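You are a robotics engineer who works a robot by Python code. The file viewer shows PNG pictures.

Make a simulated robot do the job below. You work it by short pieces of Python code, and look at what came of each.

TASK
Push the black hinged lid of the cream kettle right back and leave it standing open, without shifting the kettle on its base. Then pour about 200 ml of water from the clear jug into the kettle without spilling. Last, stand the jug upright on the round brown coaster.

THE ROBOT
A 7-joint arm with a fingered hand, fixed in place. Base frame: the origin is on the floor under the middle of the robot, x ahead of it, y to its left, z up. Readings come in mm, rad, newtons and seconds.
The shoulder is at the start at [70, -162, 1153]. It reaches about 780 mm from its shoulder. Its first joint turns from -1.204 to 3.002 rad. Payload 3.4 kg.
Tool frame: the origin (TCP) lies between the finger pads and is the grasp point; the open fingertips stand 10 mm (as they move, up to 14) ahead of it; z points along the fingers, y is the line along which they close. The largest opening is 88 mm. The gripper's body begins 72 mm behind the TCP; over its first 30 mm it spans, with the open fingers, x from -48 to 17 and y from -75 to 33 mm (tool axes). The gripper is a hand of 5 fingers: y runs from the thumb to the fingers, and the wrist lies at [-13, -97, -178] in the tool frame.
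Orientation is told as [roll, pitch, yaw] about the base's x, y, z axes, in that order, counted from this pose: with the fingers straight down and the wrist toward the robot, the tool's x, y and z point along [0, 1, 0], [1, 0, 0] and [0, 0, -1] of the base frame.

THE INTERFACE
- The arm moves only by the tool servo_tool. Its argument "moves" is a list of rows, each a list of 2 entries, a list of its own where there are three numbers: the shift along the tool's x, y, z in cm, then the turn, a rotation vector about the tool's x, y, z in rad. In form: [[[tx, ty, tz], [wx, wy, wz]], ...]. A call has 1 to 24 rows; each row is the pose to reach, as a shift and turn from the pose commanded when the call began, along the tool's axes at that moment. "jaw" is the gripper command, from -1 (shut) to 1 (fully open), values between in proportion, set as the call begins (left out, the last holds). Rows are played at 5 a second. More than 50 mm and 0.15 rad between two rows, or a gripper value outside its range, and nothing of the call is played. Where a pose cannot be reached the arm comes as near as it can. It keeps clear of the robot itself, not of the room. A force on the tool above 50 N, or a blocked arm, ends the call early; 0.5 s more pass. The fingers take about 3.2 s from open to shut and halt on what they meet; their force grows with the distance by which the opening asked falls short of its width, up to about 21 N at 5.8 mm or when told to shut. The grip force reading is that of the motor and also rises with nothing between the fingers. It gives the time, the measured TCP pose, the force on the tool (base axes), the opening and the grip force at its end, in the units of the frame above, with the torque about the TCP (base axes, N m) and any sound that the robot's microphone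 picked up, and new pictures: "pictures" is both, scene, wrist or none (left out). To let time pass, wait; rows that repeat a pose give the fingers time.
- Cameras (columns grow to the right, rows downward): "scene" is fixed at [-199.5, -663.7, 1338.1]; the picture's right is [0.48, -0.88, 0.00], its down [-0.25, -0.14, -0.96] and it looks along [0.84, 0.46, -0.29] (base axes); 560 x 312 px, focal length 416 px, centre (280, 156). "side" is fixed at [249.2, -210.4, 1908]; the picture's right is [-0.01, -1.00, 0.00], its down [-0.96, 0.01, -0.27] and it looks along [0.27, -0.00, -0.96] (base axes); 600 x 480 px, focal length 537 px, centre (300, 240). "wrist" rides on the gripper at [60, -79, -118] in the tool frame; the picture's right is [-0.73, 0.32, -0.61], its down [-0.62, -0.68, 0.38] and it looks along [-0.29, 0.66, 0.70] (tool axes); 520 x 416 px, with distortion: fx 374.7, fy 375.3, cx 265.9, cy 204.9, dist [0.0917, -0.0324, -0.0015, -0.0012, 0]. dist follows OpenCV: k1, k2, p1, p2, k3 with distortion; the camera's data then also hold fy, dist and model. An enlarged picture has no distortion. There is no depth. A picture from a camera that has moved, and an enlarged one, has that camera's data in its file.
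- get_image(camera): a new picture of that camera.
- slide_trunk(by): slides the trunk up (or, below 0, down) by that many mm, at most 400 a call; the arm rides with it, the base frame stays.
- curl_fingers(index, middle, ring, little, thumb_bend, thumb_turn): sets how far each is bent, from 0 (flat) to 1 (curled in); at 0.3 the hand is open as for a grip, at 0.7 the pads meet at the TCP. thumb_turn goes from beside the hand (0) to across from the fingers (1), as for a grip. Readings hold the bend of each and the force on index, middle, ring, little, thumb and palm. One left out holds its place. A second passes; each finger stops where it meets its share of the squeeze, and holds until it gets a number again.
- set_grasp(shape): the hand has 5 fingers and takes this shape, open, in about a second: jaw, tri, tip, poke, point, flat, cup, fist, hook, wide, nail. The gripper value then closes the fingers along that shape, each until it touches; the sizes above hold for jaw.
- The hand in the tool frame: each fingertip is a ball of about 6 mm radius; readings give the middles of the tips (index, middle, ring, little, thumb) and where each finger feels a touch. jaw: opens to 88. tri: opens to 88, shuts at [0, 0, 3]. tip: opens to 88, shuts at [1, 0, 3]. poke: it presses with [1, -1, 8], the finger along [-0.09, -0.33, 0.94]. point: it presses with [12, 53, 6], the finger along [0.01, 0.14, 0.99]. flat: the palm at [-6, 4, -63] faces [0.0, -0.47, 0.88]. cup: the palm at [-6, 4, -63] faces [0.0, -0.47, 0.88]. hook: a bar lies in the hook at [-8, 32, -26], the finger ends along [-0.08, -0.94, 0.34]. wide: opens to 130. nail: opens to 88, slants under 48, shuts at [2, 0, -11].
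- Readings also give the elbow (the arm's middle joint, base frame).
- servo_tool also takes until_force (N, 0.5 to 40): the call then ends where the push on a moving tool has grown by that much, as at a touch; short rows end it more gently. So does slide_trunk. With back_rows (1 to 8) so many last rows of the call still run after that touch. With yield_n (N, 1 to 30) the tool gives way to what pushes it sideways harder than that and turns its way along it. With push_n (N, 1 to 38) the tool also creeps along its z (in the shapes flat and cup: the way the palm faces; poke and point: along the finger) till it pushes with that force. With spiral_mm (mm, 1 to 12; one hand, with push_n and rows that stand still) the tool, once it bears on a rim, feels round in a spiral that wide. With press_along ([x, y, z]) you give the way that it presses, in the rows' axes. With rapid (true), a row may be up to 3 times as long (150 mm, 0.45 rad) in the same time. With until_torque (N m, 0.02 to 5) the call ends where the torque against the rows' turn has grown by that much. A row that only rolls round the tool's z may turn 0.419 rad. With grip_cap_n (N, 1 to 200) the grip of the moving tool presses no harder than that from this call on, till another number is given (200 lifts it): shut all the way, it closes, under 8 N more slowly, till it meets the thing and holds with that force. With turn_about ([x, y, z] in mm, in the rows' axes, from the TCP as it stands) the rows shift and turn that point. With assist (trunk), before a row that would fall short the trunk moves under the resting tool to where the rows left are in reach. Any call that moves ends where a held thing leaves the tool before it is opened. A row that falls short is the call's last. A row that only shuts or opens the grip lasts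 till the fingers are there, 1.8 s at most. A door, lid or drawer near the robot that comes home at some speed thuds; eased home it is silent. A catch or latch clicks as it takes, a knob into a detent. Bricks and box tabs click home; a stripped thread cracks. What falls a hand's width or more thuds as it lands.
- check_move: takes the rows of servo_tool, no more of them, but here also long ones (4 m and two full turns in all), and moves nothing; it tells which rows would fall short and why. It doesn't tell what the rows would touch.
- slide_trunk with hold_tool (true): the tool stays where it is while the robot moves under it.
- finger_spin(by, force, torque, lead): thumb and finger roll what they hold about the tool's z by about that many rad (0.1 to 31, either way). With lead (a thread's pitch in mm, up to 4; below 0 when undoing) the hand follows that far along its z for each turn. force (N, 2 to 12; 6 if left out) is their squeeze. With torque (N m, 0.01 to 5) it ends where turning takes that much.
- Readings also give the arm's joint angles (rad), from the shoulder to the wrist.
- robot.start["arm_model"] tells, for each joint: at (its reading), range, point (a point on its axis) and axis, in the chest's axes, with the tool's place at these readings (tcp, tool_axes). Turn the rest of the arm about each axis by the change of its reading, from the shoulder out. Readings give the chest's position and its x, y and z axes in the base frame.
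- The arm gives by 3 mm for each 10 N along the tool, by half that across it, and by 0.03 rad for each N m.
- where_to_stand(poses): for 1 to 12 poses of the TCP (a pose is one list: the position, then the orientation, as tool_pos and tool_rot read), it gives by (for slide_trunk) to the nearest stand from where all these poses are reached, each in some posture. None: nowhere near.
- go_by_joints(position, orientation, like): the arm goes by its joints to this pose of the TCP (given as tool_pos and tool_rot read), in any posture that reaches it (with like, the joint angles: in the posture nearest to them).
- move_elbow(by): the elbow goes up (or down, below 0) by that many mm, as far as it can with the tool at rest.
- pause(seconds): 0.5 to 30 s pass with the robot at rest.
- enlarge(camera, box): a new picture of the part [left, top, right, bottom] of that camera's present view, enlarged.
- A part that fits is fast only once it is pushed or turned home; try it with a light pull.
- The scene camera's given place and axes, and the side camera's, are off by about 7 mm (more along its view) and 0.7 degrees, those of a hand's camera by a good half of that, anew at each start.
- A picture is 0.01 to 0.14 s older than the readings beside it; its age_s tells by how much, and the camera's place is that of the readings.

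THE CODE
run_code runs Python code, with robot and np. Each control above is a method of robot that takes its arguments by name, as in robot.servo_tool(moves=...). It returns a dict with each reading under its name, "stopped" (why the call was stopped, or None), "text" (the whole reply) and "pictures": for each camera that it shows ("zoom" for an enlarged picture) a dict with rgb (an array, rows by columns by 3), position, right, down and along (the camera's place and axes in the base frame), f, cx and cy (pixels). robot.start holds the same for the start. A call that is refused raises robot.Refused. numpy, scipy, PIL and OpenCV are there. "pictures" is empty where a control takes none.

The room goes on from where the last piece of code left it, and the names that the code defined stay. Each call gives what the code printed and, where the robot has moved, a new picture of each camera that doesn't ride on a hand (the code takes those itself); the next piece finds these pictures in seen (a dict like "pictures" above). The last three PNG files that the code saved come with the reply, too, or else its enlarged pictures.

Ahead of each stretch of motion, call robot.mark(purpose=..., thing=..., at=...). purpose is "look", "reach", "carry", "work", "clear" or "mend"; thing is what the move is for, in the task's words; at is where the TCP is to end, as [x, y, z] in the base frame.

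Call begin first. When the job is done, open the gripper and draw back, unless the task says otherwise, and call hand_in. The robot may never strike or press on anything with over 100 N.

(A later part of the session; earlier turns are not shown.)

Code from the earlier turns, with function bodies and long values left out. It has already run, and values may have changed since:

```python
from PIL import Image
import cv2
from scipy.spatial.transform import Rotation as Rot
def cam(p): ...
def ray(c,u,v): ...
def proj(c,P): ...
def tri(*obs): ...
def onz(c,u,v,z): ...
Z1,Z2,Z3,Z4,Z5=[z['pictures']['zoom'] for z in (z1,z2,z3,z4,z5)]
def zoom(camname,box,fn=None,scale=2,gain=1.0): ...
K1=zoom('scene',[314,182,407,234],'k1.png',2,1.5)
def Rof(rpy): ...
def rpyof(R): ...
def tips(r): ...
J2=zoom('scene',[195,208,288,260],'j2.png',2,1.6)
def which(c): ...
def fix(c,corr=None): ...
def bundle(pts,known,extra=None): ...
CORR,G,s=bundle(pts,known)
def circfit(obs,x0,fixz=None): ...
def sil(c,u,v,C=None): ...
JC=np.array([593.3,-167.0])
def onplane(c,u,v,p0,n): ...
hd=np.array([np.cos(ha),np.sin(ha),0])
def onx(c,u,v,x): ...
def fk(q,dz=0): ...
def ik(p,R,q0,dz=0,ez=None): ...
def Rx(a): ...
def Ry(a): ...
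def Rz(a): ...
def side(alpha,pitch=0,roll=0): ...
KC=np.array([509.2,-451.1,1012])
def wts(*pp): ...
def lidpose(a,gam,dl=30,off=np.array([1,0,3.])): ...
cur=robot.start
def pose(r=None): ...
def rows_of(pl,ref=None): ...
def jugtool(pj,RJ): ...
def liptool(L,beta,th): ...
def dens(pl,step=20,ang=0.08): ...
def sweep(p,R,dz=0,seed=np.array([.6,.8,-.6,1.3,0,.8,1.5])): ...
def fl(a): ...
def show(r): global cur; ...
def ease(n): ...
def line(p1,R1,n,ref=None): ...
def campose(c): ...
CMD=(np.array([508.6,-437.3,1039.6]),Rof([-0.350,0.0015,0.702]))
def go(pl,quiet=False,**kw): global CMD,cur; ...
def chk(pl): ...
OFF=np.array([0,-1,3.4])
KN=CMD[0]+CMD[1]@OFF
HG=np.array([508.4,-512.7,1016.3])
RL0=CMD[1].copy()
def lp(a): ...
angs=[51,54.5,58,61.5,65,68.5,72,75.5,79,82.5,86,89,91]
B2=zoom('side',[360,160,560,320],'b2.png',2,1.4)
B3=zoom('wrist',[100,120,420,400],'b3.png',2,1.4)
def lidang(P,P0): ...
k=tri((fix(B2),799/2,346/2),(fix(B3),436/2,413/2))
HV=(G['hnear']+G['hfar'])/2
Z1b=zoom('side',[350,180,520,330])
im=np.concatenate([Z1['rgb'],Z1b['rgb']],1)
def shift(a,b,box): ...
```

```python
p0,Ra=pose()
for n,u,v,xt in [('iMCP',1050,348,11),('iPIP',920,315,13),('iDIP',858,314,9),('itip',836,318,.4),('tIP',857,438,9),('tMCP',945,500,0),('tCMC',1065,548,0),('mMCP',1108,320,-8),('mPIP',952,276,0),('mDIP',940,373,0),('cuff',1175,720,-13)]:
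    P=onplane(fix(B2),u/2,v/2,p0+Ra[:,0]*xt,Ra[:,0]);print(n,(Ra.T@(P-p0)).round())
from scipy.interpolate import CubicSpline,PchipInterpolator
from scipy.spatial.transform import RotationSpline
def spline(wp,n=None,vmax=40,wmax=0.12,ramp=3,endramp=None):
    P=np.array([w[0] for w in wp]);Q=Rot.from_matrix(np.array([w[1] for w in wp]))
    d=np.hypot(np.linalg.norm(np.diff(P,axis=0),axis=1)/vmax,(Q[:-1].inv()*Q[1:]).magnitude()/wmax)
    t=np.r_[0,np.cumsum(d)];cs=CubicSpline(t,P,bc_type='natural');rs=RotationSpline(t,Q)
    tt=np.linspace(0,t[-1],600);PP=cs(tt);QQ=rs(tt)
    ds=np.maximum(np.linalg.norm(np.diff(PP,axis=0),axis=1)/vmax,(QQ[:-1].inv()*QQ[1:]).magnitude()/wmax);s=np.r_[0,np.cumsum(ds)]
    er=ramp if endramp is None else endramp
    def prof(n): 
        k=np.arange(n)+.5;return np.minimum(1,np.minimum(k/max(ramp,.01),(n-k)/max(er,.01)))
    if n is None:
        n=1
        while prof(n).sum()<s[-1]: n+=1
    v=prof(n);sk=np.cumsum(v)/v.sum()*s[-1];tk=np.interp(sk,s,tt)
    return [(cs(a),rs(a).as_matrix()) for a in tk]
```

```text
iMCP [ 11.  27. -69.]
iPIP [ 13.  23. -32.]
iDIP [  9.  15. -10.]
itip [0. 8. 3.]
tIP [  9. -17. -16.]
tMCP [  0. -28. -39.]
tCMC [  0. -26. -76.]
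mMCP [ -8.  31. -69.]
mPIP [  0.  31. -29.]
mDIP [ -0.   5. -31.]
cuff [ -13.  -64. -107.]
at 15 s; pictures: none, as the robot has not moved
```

```python
def caps(a,b,r,n=5): return [list(np.array(a,float)+(np.array(b,float)-a)*t)+[r] for t in np.linspace(0,1,n)]
MCP=[(10,26,-67),(-8,30,-67),(-24,28,-69),(-39,22,-74)]
BODY=sum([caps(m,(m[0]*.6-5,-38,-102),13) for m in MCP],[])+caps((-13,-50,-115),(-13,-97,-178),33,4)+[[-13,-97,-178,44]]+[[63,-87,-126,20]]
def handmodel(tp,pips=None):
    H=list(BODY)
    for i in range(4):
        t=np.array(tp[i],float);m=np.array(MCP[i],float)
        L=[75,81,78,66][i];d=np.linalg.norm(t-m);h=np.sqrt(max((L/2)**2-(d/2)**2,0))*.75
        n=np.cross(t-m,[1,0,0]);n/=np.linalg.norm(n);pp=(t+m)/2+h*n
        H+=caps(m,pp,8.5)+caps(pp,t,6.8)
    t=np.array(tp[4],float);c=np.array([0,-26,-80.]);m=c+(t-c)*.5+[0,-8,0]
    H+=caps(c,m,14,4)+caps(m,t,8)
    return np.array(H)
LIDA=83
def cyl(P,c,r,z0,z1):
    dr=np.linalg.norm(P[:,:2]-c,axis=1)-r;dz=np.maximum(z0-P[:,2],P[:,2]-z1)
    return np.hypot(np.maximum(dr,0),np.maximum(dz,0))+np.minimum(np.maximum(dr,dz),0)
JH=np.array([0,3,25,48,63,80,100,120,135,150,167,182,197,211]);JR=np.array([53,55.5,57.4,58.9,59.4,58.5,56.3,54,52.2,50.4,49,48.8,49.4,50.5])
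def obst(P,jug=True):
    o={}
    Q=(P-HV)@Rx(LIDA)+HV
    o['lid']=np.maximum(cyl(Q,KC[:2],60,1006,1026),Q[:,1]+408)
    o['knob']=cyl(Q,G['knob'][:2],12.5,1026,1044)
    o['kettle']=np.minimum(cyl(P,KC[:2],np.interp(P[:,2],[820,1012],[82,60]),800,1013),cyl(P,[510,-390],20,985,1013))
    o['khandle']=np.minimum(cyl(P,[509,-570],14,850,1008),cyl(P,[509,-535],25,985,1010))
    o['bmug']=np.minimum(cyl(P,[414,-222],41,800,897),cyl(P,[428,-278],18,800,885))
    o['glass']=cyl(P,[419,-60],41,800,894);o['wmug']=np.minimum(cyl(P,[426,87],44,800,898),cyl(P,[466,44],18,800,888))
    o['salt']=cyl(P,[681,221],22,800,895);o['wall']=752-P[:,0];o['plug']=cyl(P,[748,-300],30,900,985)
    o['table']=np.hypot(np.maximum(P[:,2]-799,0),np.maximum(325-P[:,0],0))
    if jug: o['jug']=np.minimum(cyl(P,JC,np.interp(P[:,2]-799,JH,JR),799,1011),cyl(P,JC-hd[:2]*48,17,995,1013))
    return o
def clear(pl,H,jug=True,lim=40):
    for i,(p,R) in enumerate(pl):
        o=obst(p+H[:,:3]@R.T,jug)
        print(i,p.round(),{k:int(round((v-H[:,3]).min())) for k,v in o.items() if (v-H[:,3]).min()<lim})
Htip=handmodel(cur['fingertips'])
WIDE=[[7,71,-13],[-9,73,-11],[-24,72,-14],[-39,64,-28],[0,-71,-12]];Hwide=handmodel(WIDE)
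RP=side(20,12);pP=np.array([506,-476,1098.])-RP@np.array(WIDE[0])
rv=Rot.from_matrix(CMD[1].T@RP).as_rotvec();mid=lambda s:CMD[1]@Rot.from_rotvec(rv*s).as_matrix()
wp=[CMD,(np.array([500,-545,1125.]),mid(.12)),(np.array([480,-505,1172.]),mid(.42)),(np.array([480,-425,1160.]),mid(.78)),(pP,RP)]
pl=spline(wp,vmax=35,wmax=.13,ramp=2);clear(pl,Htip);clear(pl[-1:],Hwide)
print(chk(pl+[(pP+[0,-70,-4],RP)])['text'])
```

```text
0 [ 506. -539. 1100.] {'lid': 16, 'knob': -2}
1 [ 502. -544. 1118.] {'lid': 23, 'knob': 6}
2 [ 495. -543. 1139.] {'lid': 22, 'knob': 22}
3 [ 489. -533. 1155.] {'lid': 16, 'knob': 39}
4 [ 483. -516. 1167.] {'lid': 29}
5 [ 479. -497. 1175.] {}
6 [ 477. -475. 1179.] {}
7 [ 477. -453. 1177.] {}
8 [ 478. -434. 1168.] {'lid': 34}
9 [ 482. -419. 1150.] {'lid': 27}
10 [ 487. -410. 1121.] {'lid': 24}
11 [ 491. -406. 1097.] {'lid': 23}
12 [ 492. -405. 1088.] {'lid': 25}
0 [ 492. -405. 1088.] {'lid': 2, 'knob': 27, 'kettle': 36}
every row is in reach
fingertips at the last pose, as now bent (base frame): [[499.0, -481.0, 1084.0], [452.0, -487.0, 1086.0], [443.0, -487.0, 1073.0], [435.0, -489.0, 1066.0], [491.0, -464.0, 1083.0]]
at 15 s; pictures: scene, side
```

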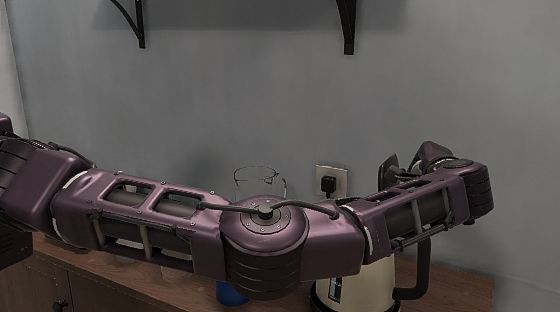

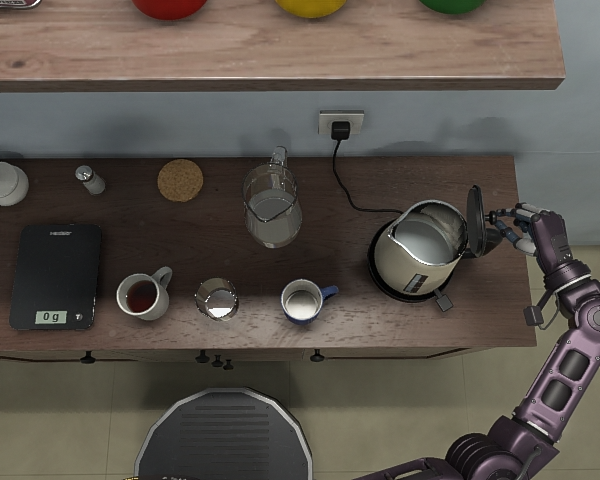

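```python
pP=np.array([506,-471,1098.])-RP@np.array(WIDE[0])
wp=[CMD,(np.array([502,-550,1114.]),mid(.06)),(np.array([480,-508,1172.]),mid(.42)),(np.array([480,-423,1160.]),mid(.78)),(pP,RP)]
pl=spline(wp,vmax=30,wmax=.13,ramp=2);clear(pl,Htip,lim=20)
robot.mark(purpose='reach',thing='black hinged lid of the cream kettle',at=fl(pP))
r=go(pl,quiet=True)
if r['stopped'] is None:
    r=robot.set_grasp(shape='wide')
show(r)
B2=zoom('side',[310,170,530,400],'b2.png',2,1.4)
B3=zoom('wrist',[0,0,520,416],'b3.png',2,1.4)
```

```text
0 [ 506. -541. 1099.] {'lid': 18, 'knob': 0}
1 [ 501. -552. 1118.] {'knob': 13}
2 [ 493. -551. 1140.] {}
3 [ 487. -539. 1156.] {}
4 [ 482. -521. 1167.] {}
5 [ 479. -499. 1175.] {}
6 [ 477. -476. 1179.] {}
7 [ 477. -452. 1177.] {}
8 [ 479. -430. 1167.] {}
9 [ 483. -414. 1145.] {}
10 [ 487. -406. 1117.] {}
11 [ 491. -402. 1096.] {}
12 [ 492. -400. 1088.] {}
   meas-cmd [-0.4  0.7 -0.9] [-0.004 -0.001  0.004]
stopped None
clock 19.5
tool_pos [491.9, -399.8, 1087.7]
tool_rot [1.361, -0.004, -1.218]
force [0.3, 0.1, -0.9]
wrist_torque [0.0, 0.01, 0.0]
opening 117.9
grip_force 0.1
finger forces [0.0, 0.1, 0.0, 0.0, 0.0, 0.1]
fingertips [[5.6, 66.8, -7.9], [-9.8, 66.2, -8.9], [-24.1, 62.1, -8.0], [-37.2, 57.4, -23.4], [-0.8, -70.1, -11.0]]
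bend [0.13, 0.19, 0.21, 0.16, 0.0, 1.0]
joint angles [-0.11, 0.918, 0.468, 2.227, 0.384, -0.981, 2.066]
elbow [75.9, -414.6, 973.8]
chest position [0.8, -2.6, 1153.1]
at 21 s; pictures: scene, side, b2.png, b3.png
```

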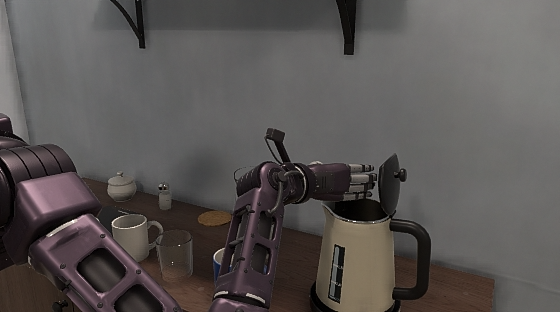

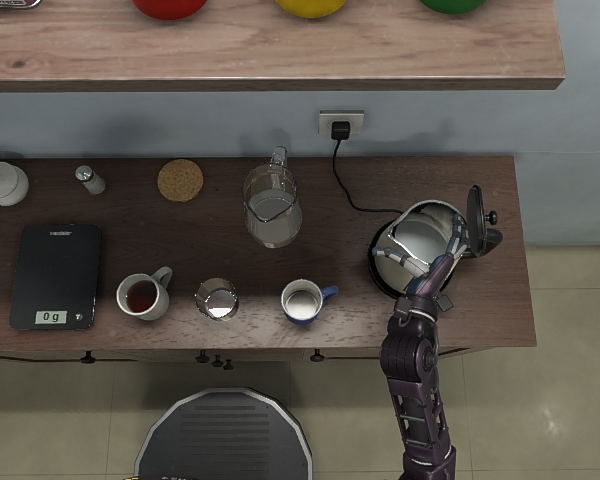

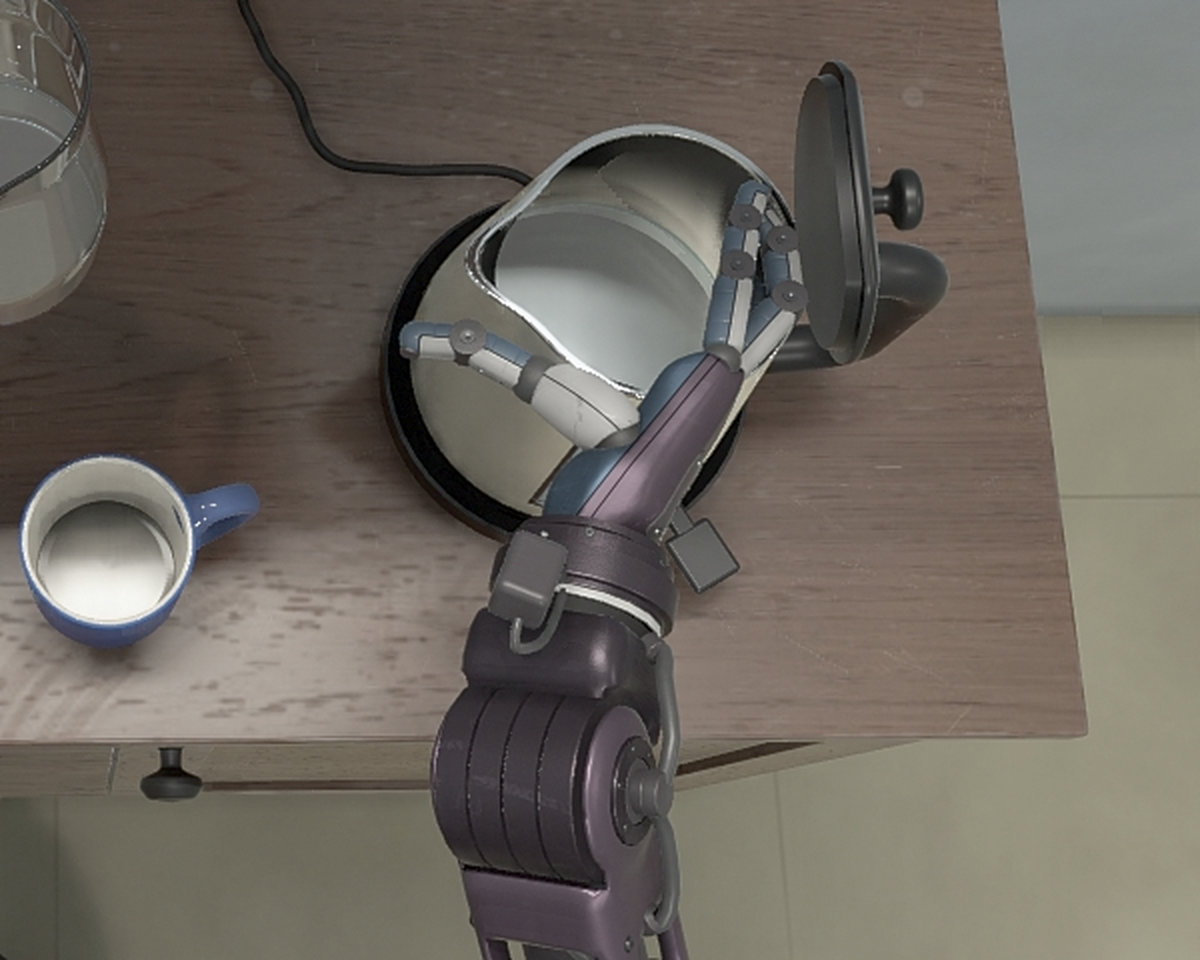

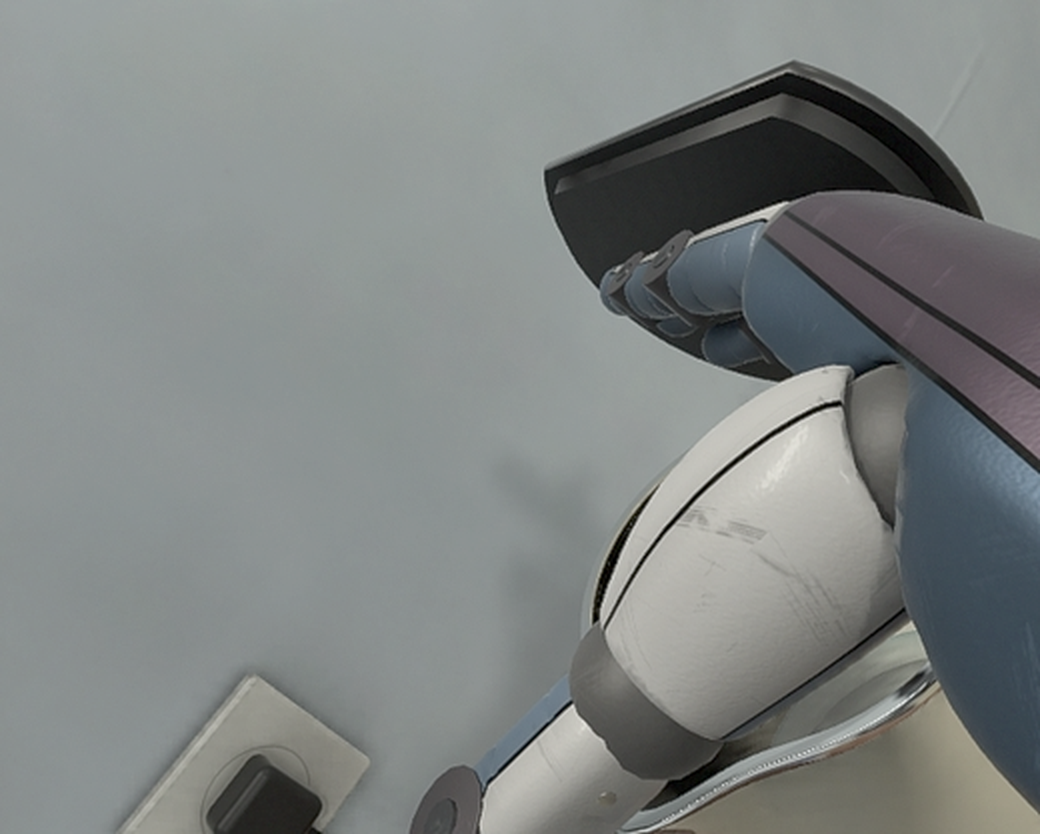

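```python
p0,Ra=CMD
for n,u,v,xt in [('iMCP',722,358,11),('iPIP',738,265,15),('iDIP',745,215,13),('itip',753,194,5.6),('mPIP',790,297,0),('mDIP',782,238,-2),('tIP',467,338,9),('ttip',415,340,0),('tMCP',540,382,0),('tCMC',615,425,0),('palm1',655,385,0),('palm2',690,355,5),('thenar',590,375,0),('thenar2',628,395,0),('thumbin',510,335,0)]:
    P=onplane(fix(B2),u/2,v/2,p0+Ra[:,0]*xt,Ra[:,0]);print(n,(Ra.T@(P-p0)).round(),P.round())
print(robot.check_move(moves=[[[0,0,0],[0,0,0]]])['text'])
print(tips(cur).round())
B1=zoom('scene',[310,140,430,225],'b1.png',2,1.5)
```

```text
iMCP [ 11.  24. -66.] [ 442. -445. 1113.]
iPIP [ 15.  46. -36.] [ 478. -454. 1111.]
iDIP [ 13.  59. -17.] [ 499. -460. 1105.]
itip [ 6. 69. -7.] [ 510. -467. 1095.]
mPIP [ -0.  63. -49.] [ 469. -476. 1099.]
mDIP [ -2.  73. -25.] [ 494. -478. 1092.]
tIP [  9. -57. -23.] [ 453. -354. 1102.]
ttip [ -0. -73. -13.] [ 455. -336. 1091.]
tMCP [ -0. -37. -46.] [ 437. -381. 1098.]
tCMC [ -0. -19. -72.] [ 420. -406. 1103.]
palm1 [  0.   1. -63.] [ 435. -422. 1102.]
palm2 [  5.  17. -58.] [ 445. -435. 1106.]
thenar [  0. -19. -50.] [ 440. -399. 1099.]
thenar2 [  0. -10. -63.] [ 431. -412. 1102.]
thumbin [ -0. -39. -24.] [ 456. -372. 1094.]
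every row is in reach
fingertips at the last pose, as now bent (base frame): [[508.0, -467.0, 1095.0], [505.0, -472.0, 1081.0], [499.0, -474.0, 1068.0], [477.0, -476.0, 1057.0], [456.0, -338.0, 1090.0]]
[[ 509. -465. 1095.]
 [ 505. -466. 1080.]
 [ 501. -463. 1066.]
 [ 483. -464. 1056.]
 [ 457. -338. 1089.]]
at 21 s; pictures: scene, side, b1.png
```

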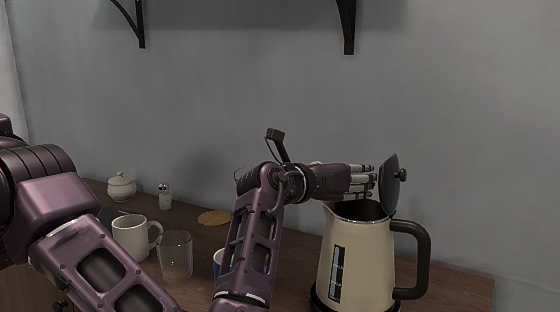

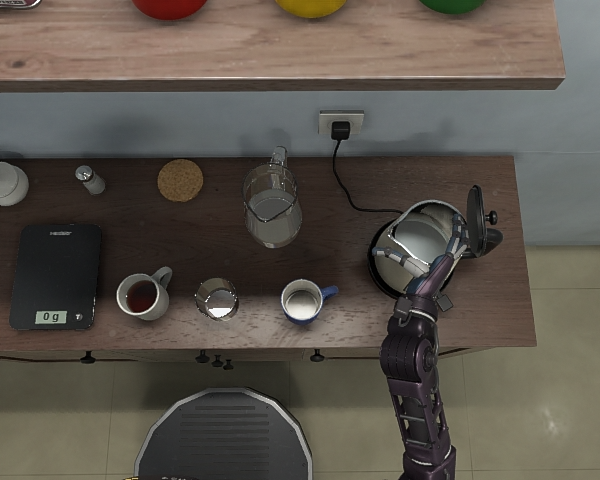

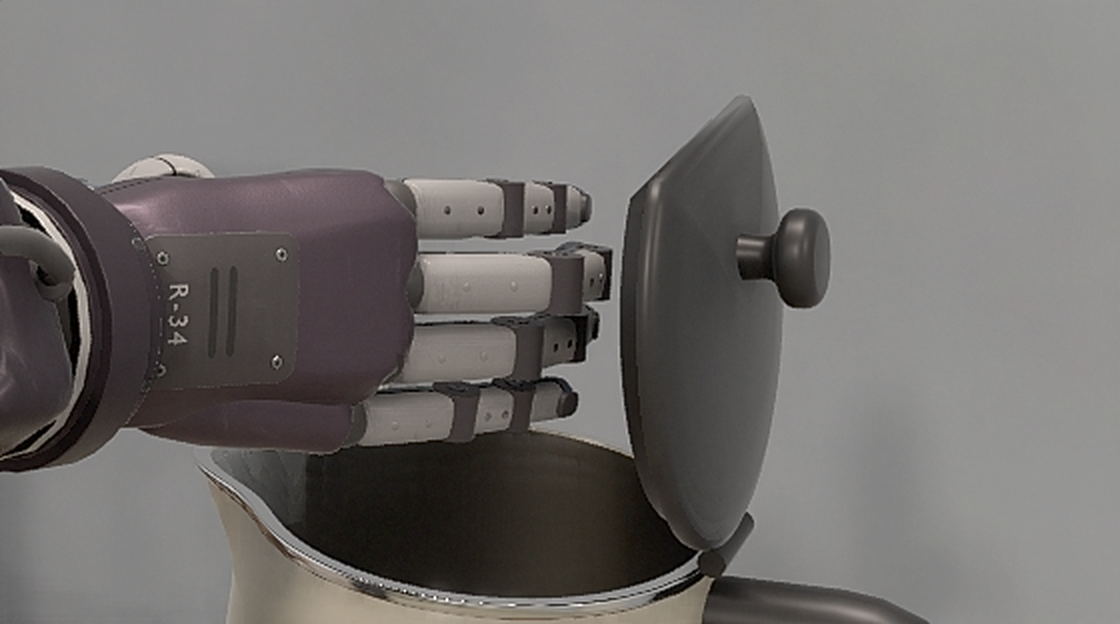

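```python
p0,Ra=CMD;pb=p0+np.array([14,-5,11.])
def pushpose(a): return HG+Rx(a)@(pb-HG),Rx(a)@Ra
pl=[(p0+(pb-p0)*s,Ra) for s in (.2,.48,.76,1)]+[pushpose(a) for a in np.arange(1,21)*1.1]
t=chk(pl[3::4]+[pushpose(30),pushpose(40)])['text'];print(t)
robot.mark(purpose='work',thing='black hinged lid of the cream kettle',at=fl(pl[-1][0]))
r=go(pl,until_force=2)
B2=zoom('side',[400,160,560,290],'b2.png',2,1.4)
B1=zoom('scene',[330,135,450,220],'b1.png',2,1.5)
for a in (85,90,95,100,105): print(a,(proj(fix(B2),[HV+Rx(a)@(G['knob']-HV)])*2).round(),(proj(fix(B1),[HV+Rx(a)@(G['knob']-HV)])*2).round())
```

```text
every row is in reach
fingertips at the last pose, as now bent (base frame): [[522.0, -539.0, 1111.0], [519.0, -534.0, 1098.0], [513.0, -527.0, 1087.0], [491.0, -522.0, 1076.0], [470.0, -437.0, 1190.0]]
stopped stopped in row 9: the force on the tool changed by as much as was asked; the commanded pose now lies on the row's line, as far along as the tool got
clock 23.8
tool_pos [504.7, -409.4, 1104.4]
tool_rot [1.386, 0.065, -1.218]
force [-0.2, 1.2, 0.2]
wrist_torque [-0.03, -0.04, -0.07]
opening 129.5
grip_force 0.0
finger forces [0.0, 1.8, 0.0, 0.0, 0.0, 0.0]
fingertips [[5.3, 70.5, -12.6], [-9.0, 71.0, -11.1], [-22.6, 71.8, -14.7], [-38.1, 66.2, -33.1], [-1.1, -70.3, -12.6]]
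bend [0.13, 0.15, 0.12, 0.0, 0.0, 1.0]
joint angles [-0.019, 0.967, 0.443, 2.159, 0.471, -1.005, 2.091]
elbow [93.3, -422.9, 986.5]
chest position [0.8, -2.1, 1153.1]
** touch [None, [-8.0, 71.1, -51.6], None, None, None]
** joints allow a turn about the tool's z of [1.571, -6.109]
** stopped in row 9 the force on the tool changed by as much as was asked; the commanded pose now lies on the row's line, as far along as the tool got
   meas-cmd [0. 0. 0.] [0. 0. 0.]
85 [[709. 427.]] [[672. 300.]]
90 [[737. 429.]] [[699. 311.]]
95 [[763. 432.]] [[726. 325.]]
100 [[786. 435.]] [[752. 340.]]
105 [[808. 440.]] [[776. 358.]]
at 24 s; pictures: scene, side, b2.png, b1.png
```

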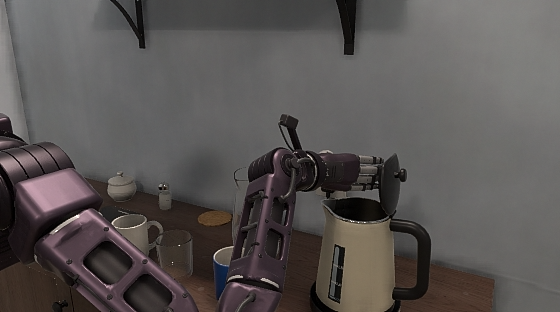

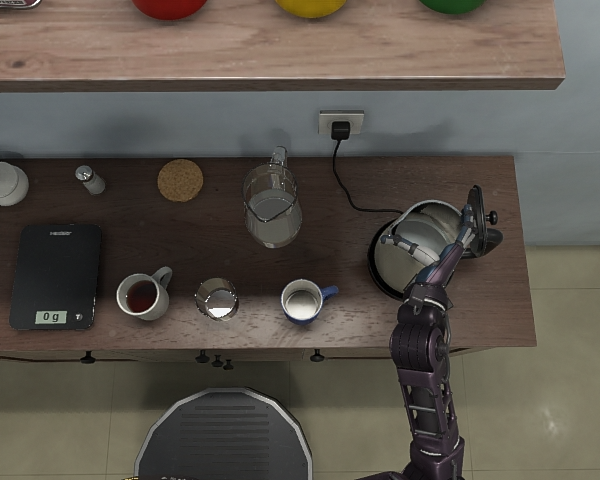

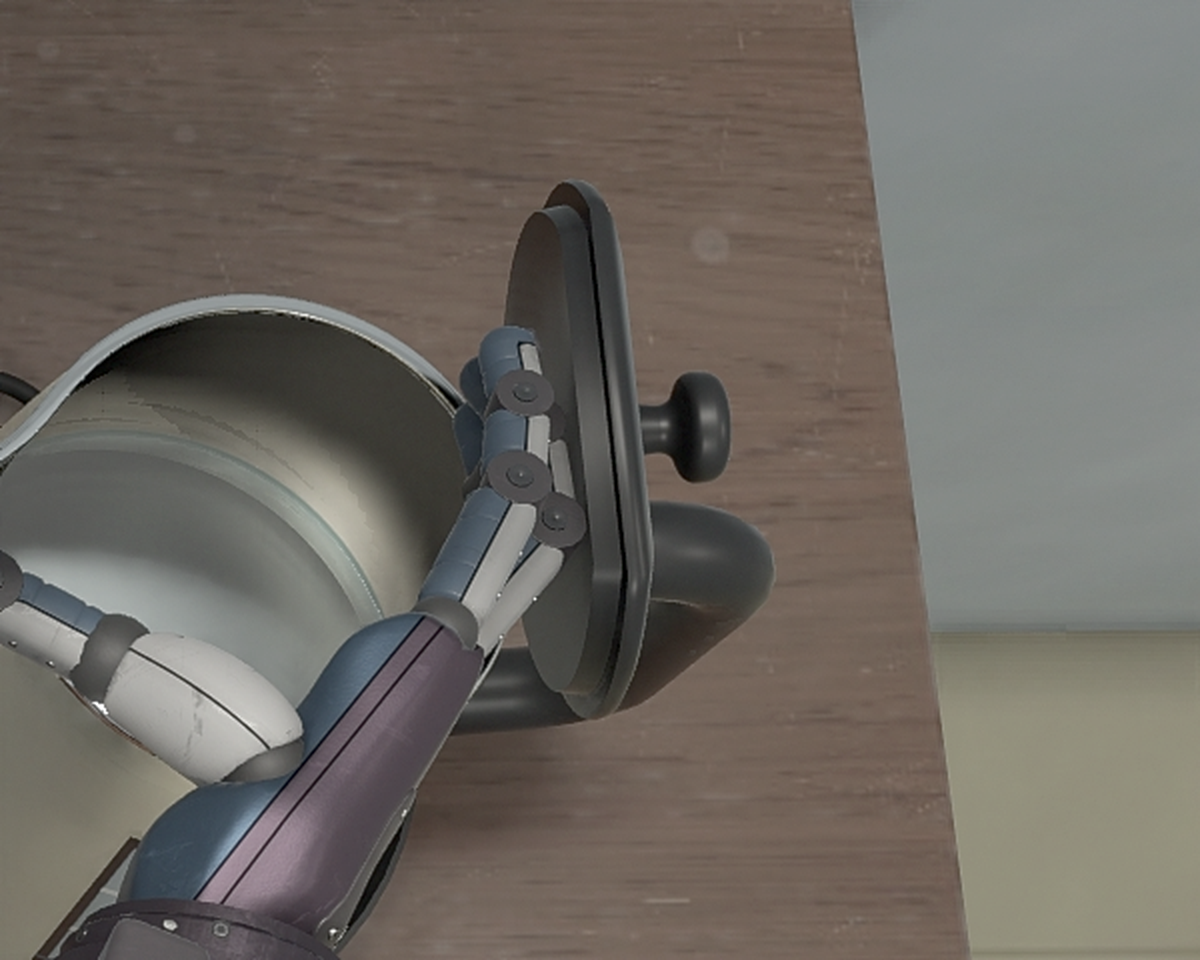

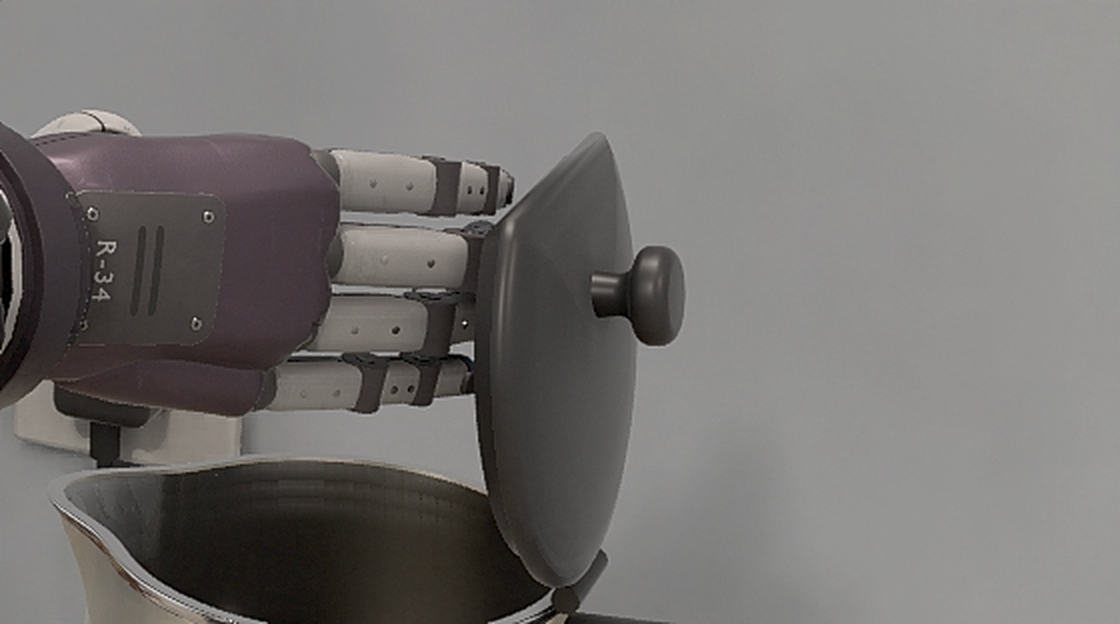

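```python
Z1c=zoom('side',[350,180,520,330])
print('knob',shift(Z1b,Z1c,(455,90,505,150)),'lid far',shift(Z1b,Z1c,(405,5,460,60)),'far rim',shift(Z1b,Z1c,(240,50,340,90)),'switch',shift(Z1b,Z1c,(285,345,375,430)))
Image.fromarray(np.concatenate([Z1b['rgb'],Z1c['rgb']],1)).save('cmp.png')
K1c=zoom('scene',[314,182,407,234])
print('spout',shift(K1,K1c,(20,90,100,200)),'handle',shift(K1,K1c,(440,210,560,310)))
Z2c=zoom('scene',[290,170,460,312]);print('handle',shift(Z2,Z2c,(330,95,420,190)),'gauge',shift(Z2,Z2c,(165,150,230,300)))
B1c=zoom('scene',[310,140,430,225],'b1.png',2,1.5)
print([ (a,(proj(fix(B1c),[HV+Rx(a)@(G['knob']-HV)])*2).round()) for a in (82,83,84)])
```

```text
knob ((1.746997466109292, 0.18692263953387567), 0.9531835174560547) lid far ((1.7056022629584788, 0.05128805264383374), 0.9138097312715319) far rim ((0.2590009146300858, 0.279684161172181), 0.8465263105034828) switch ((0.42139449932723494, -0.10835228876090497), 0.2621200728710787)
spout ((0.08004520965177164, -0.687888254558672), 0.7195968663692475) handle ((0.6179971622873524, 0.1975512793336307), 0.8185664154688517)
handle ((0.3151488560678928, 0.18275463562700622), 0.8905835067784345) gauge ((-0.06257078499741198, 0.08408801308817715), 1.009235121762311)
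[(82, array([[802., 258.]])), (83, array([[808., 260.]])), (84, array([[813., 261.]]))]
at 24 s; pictures: cmp.png, b1.png
```

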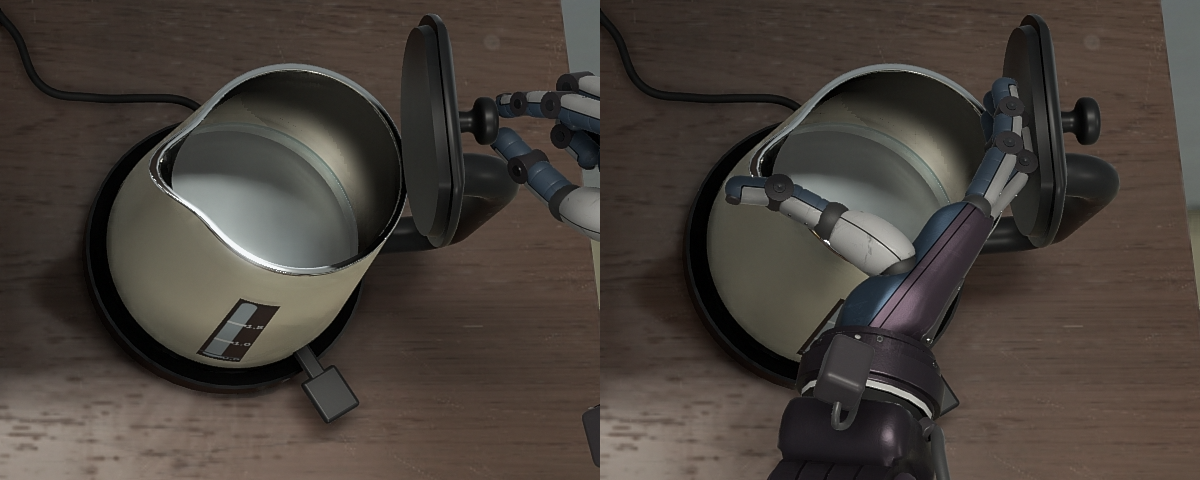

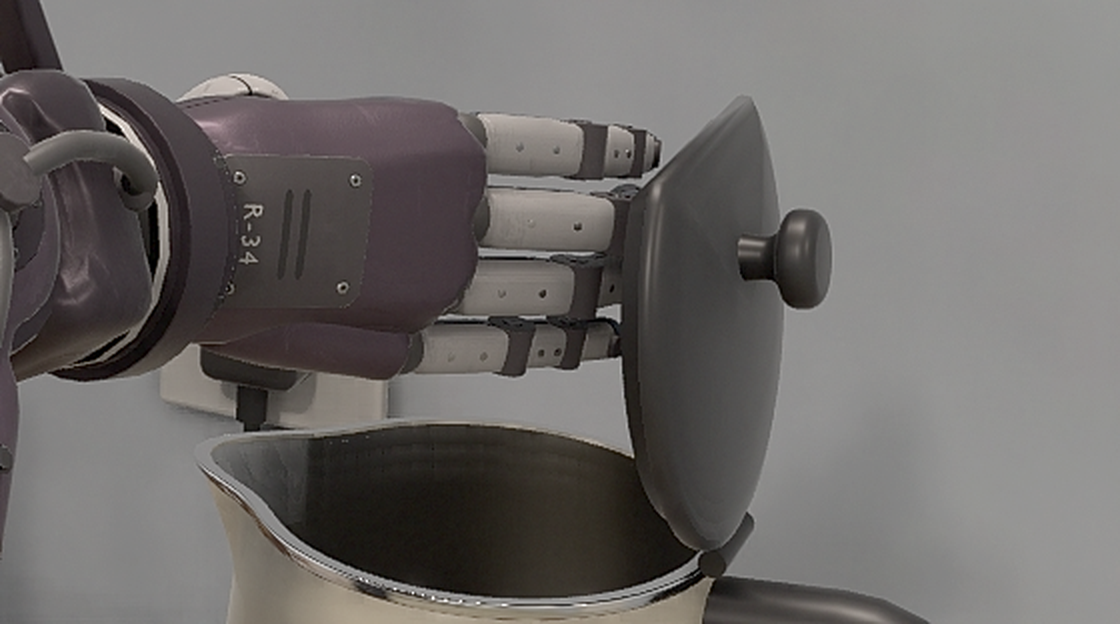

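```python
a_now=np.degrees(Rot.from_matrix(pose()[1]@Ra.T).as_rotvec()[0]);print(a_now,pushpose(a_now)[0],pose()[0])
CMD=pushpose(a_now)
r=go([pushpose(a_now+a) for a in (.35,.7,1.05,1.4,1.75)],until_force=1.5)
Z1d=zoom('side',[350,180,520,330])
print('knob',shift(Z1b,Z1d,(455,90,505,150)),'lid far',shift(Z1b,Z1d,(405,5,460,60)),'far rim',shift(Z1b,Z1d,(240,50,340,90)))
K1d=zoom('scene',[314,182,407,234])
print('spout',shift(K1,K1d,(20,90,100,200)),'handle',shift(K1,K1d,(440,210,560,310)))
B1c=zoom('scene',[310,140,430,225],'b1.png',2,1.5)
```

```text
3.9822882526499335 [ 506.298 -411.464 1106.699] [ 504.7 -409.4 1104.4]
stopped None
clock 25.4
tool_pos [505.7, -413.2, 1108.8]
tool_rot [1.392, 0.099, -1.22]
force [-0.7, 3.2, -1.0]
wrist_torque [0.04, 0.0, -0.13]
opening 129.4
grip_force 0.1
finger forces [0.1, 2.8, 0.0, 0.0, 0.0, 0.0]
fingertips [[5.3, 70.5, -12.6], [-9.5, 71.2, -10.5], [-22.6, 71.8, -14.7], [-38.1, 66.2, -33.1], [-1.1, -70.3, -12.6]]
bend [0.13, 0.15, 0.12, 0.0, 0.0, 1.0]
joint angles [-0.007, 0.972, 0.449, 2.149, 0.501, -1.021, 2.103]
elbow [95.0, -423.4, 987.8]
chest position [-0.1, -2.9, 1152.1]
** touch [None, [-7.5, 71.3, -51.2], None, None, None]
** joints allow a turn about the tool's z of [1.745, -6.109]
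   meas-cmd [-0.6  1.1 -0.9] [0.003 0.005 0.   ]
knob ((5.252426298642778, -0.16911486617412308), 0.7548788976669312) lid far ((3.8026590457831517, 0.12369849511956588), 1.003851241270701) far rim ((2.8397735995146434, 1.957866900174885), 0.6843473031520844)
spout ((0.42770916352144184, 0.4138556009938341), 0.5377031342188517) handle ((4.713777969988719, 0.9125916812589452), 0.7684037779172261)
at 25 s; pictures: scene, side, b1.png
```

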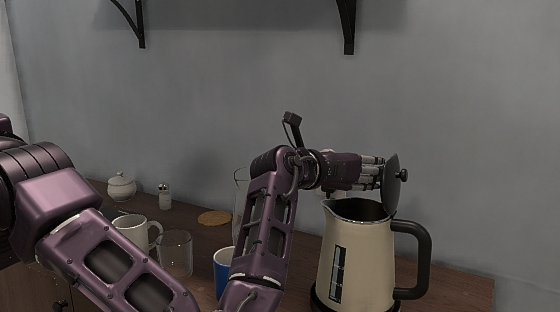

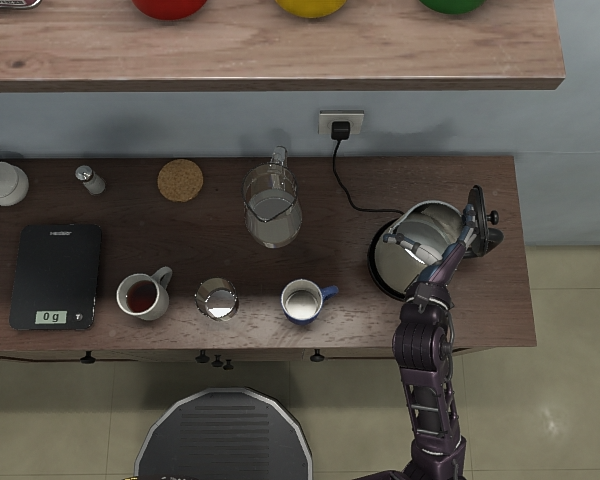

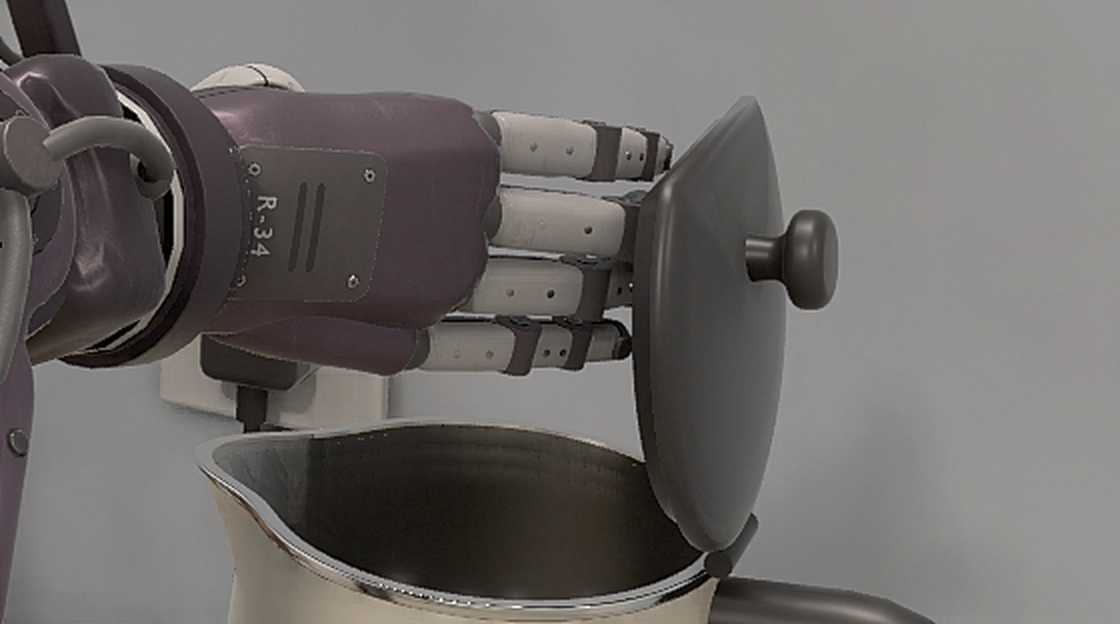

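```python
E2=zoom('side',[378,195,498,291],'e2.png',2,1.4)
p0,Ra=CMD
print((proj(fix(E2),p0+np.array(cur['fingertips'])@Ra.T)*2).round())
M2=zoom('side',[260,260,360,340],'m2.png',2,1.2)
M3=zoom('side',[105,245,255,345],'m3.png',2,1.2)
```

```text
[[922. 126.]
 [890. 161.]
 [882. 222.]
 [878. 373.]
 [104. 426.]]
at 25 s; pictures: e2.png, m2.png, m3.png
```

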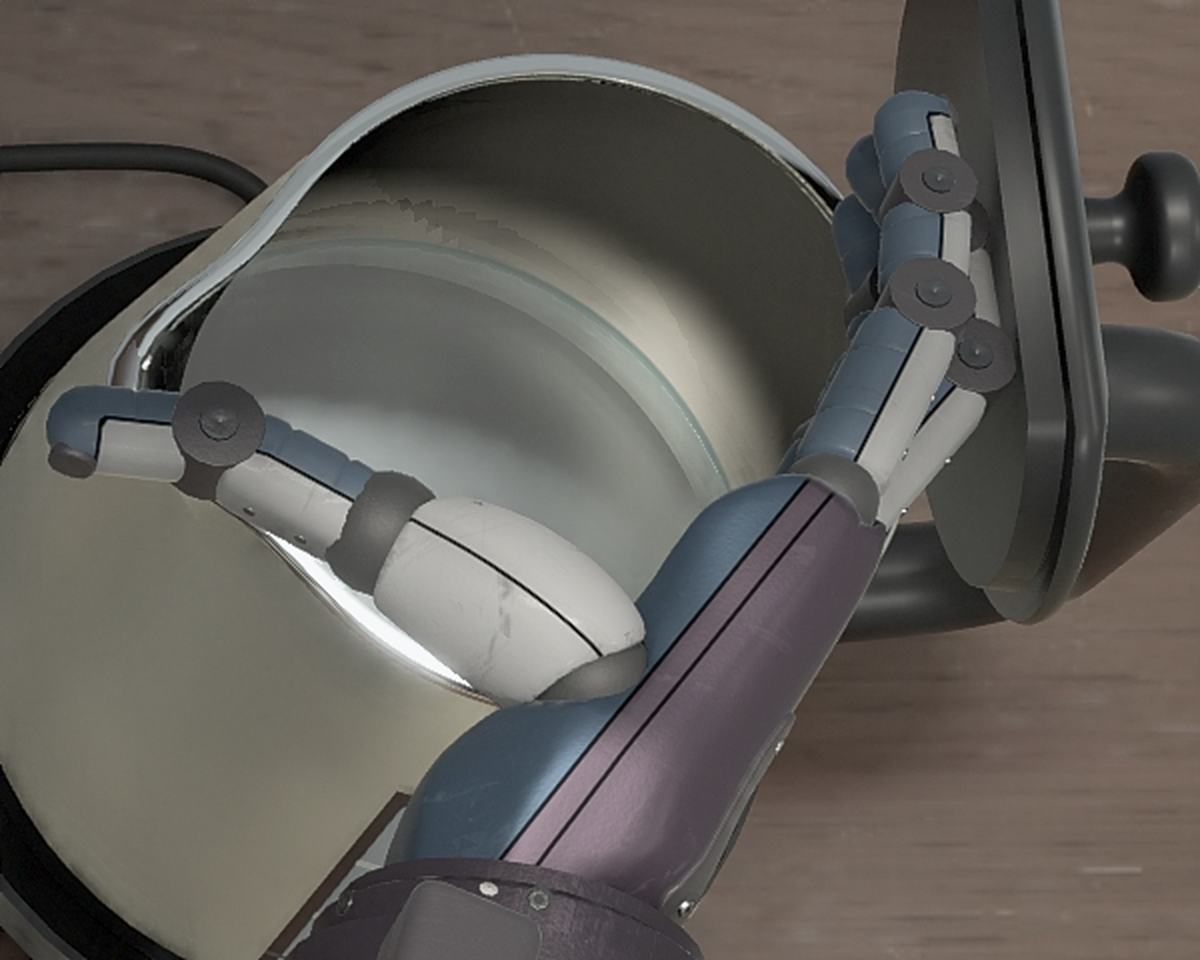

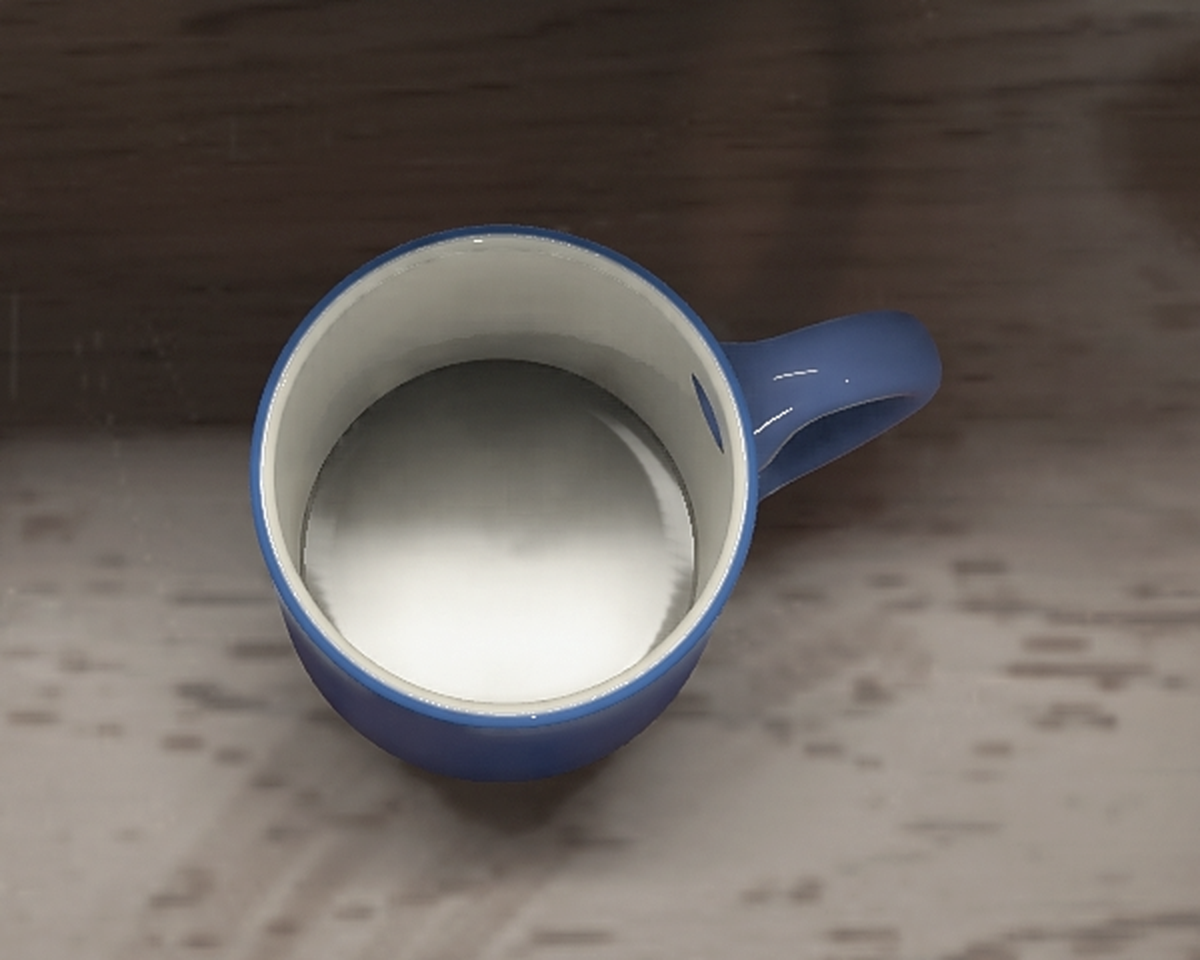

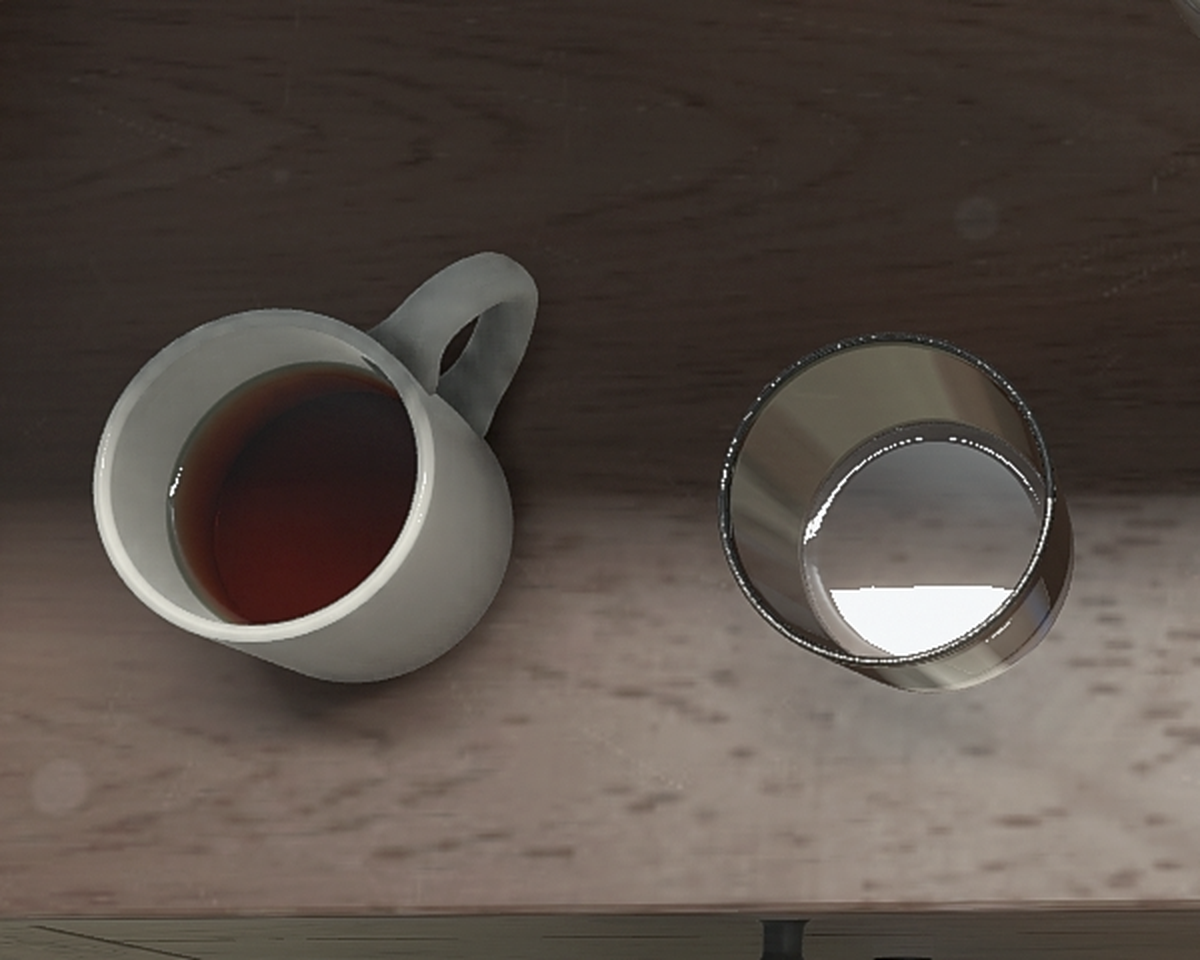

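```python
for n,u,v,xt in [('iMCP',835,495,10),('iPIP',933,292,15),('iDIP',938,180,12.5),('itip',912,128,5.3),('mPIP',976,354,0),('mDIP',955,222,-2),('tIP',218,423,8),('ttip',88,426,-1),('tMCP',385,530,-1),('tCMC',590,680,-1),('palm1',690,530,5),('palm2',740,487,8),('palm3',790,474,8),('thenar',500,503,-1),('thenar2',570,537,-1),('thenar3',635,605,-1)]:
    P=onplane(fix(E2),(u+12)/2,v/2,p0+Ra[:,0]*xt,Ra[:,0]);print(n,(Ra.T@(P-p0)).round(1))
print(circfit([(J2,[(219,605),(268,518),(370,470),(465,460),(570,473),(652,518),(689,590)]),(M2,[(250,480),(310,312),(500,225),(680,297),(758,480),(690,645),(510,728),(330,660)])],[412,-218,895,42]))
print('b handle',tri((fix(M2),925/2,350/2),(fix(Z3),297,295)),onz(fix(M2),925/2,350/2,860),onz(fix(M2),800/2,375/2,880))
hb=onz(fix(M2),925/2,350/2,860)-np.array([414,-222,860]);nb=np.array([-hb[1],hb[0],0]);nb/=np.linalg.norm(nb)
print([onplane(fix(Z3),u,v,[414,-222,860],nb).round() for u,v in [(272,266),(290,272),(301,290)]])
print('w mug',onz(fix(M3),265/2,475/2,897),onz(fix(M3),510/2,270/2,865),'glass',onz(fix(M3),887/2,500/2,893))
print('front edge',onz(fix(M3),600/2,910/2,799))
```

```text
iMCP [ 10.   25.2 -66.9]
iPIP [ 15.   53.6 -43.4]
iDIP [ 12.5  65.6 -25.5]
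itip [  5.3  70.7 -13. ]
mPIP [ -0.   63.  -49.8]
mDIP [ -2.   72.8 -27.4]
tIP [  8.  -55.7 -22.6]
ttip [ -1.  -70.9 -12.5]
tMCP [ -1.  -36.3 -44.3]
tCMC [ -1.  -18.8 -77.5]
palm1 [  5.    4.4 -62.7]
palm2 [  8.   13.4 -60. ]
palm3 [  8.   21.6 -60.7]
thenar [ -1.  -17.7 -46.4]
thenar2 [ -1.  -10.4 -55.3]
thenar3 [ -1.   -6.5 -68.9]
(array([ 413.112, -222.084,  896.291,   39.882]), np.float64(1.7449495315358703))
b handle (array([ 436.809, -290.5  ,  866.15 ]), [0.6, 0.6]) [ 438.268 -291.398  860.   ] [ 430.762 -269.687  880.   ]
[array([ 431., -269.,  891.]), array([ 436., -284.,  887.]), array([ 439., -293.,  870.])]
w mug [425.224  88.627 897.   ] [481.521  41.242 865.   ] glass [418.492 -58.206 893.   ]
front edge [330.399  25.516 799.   ]
at 25 s; pictures: none, as the robot has not moved
```

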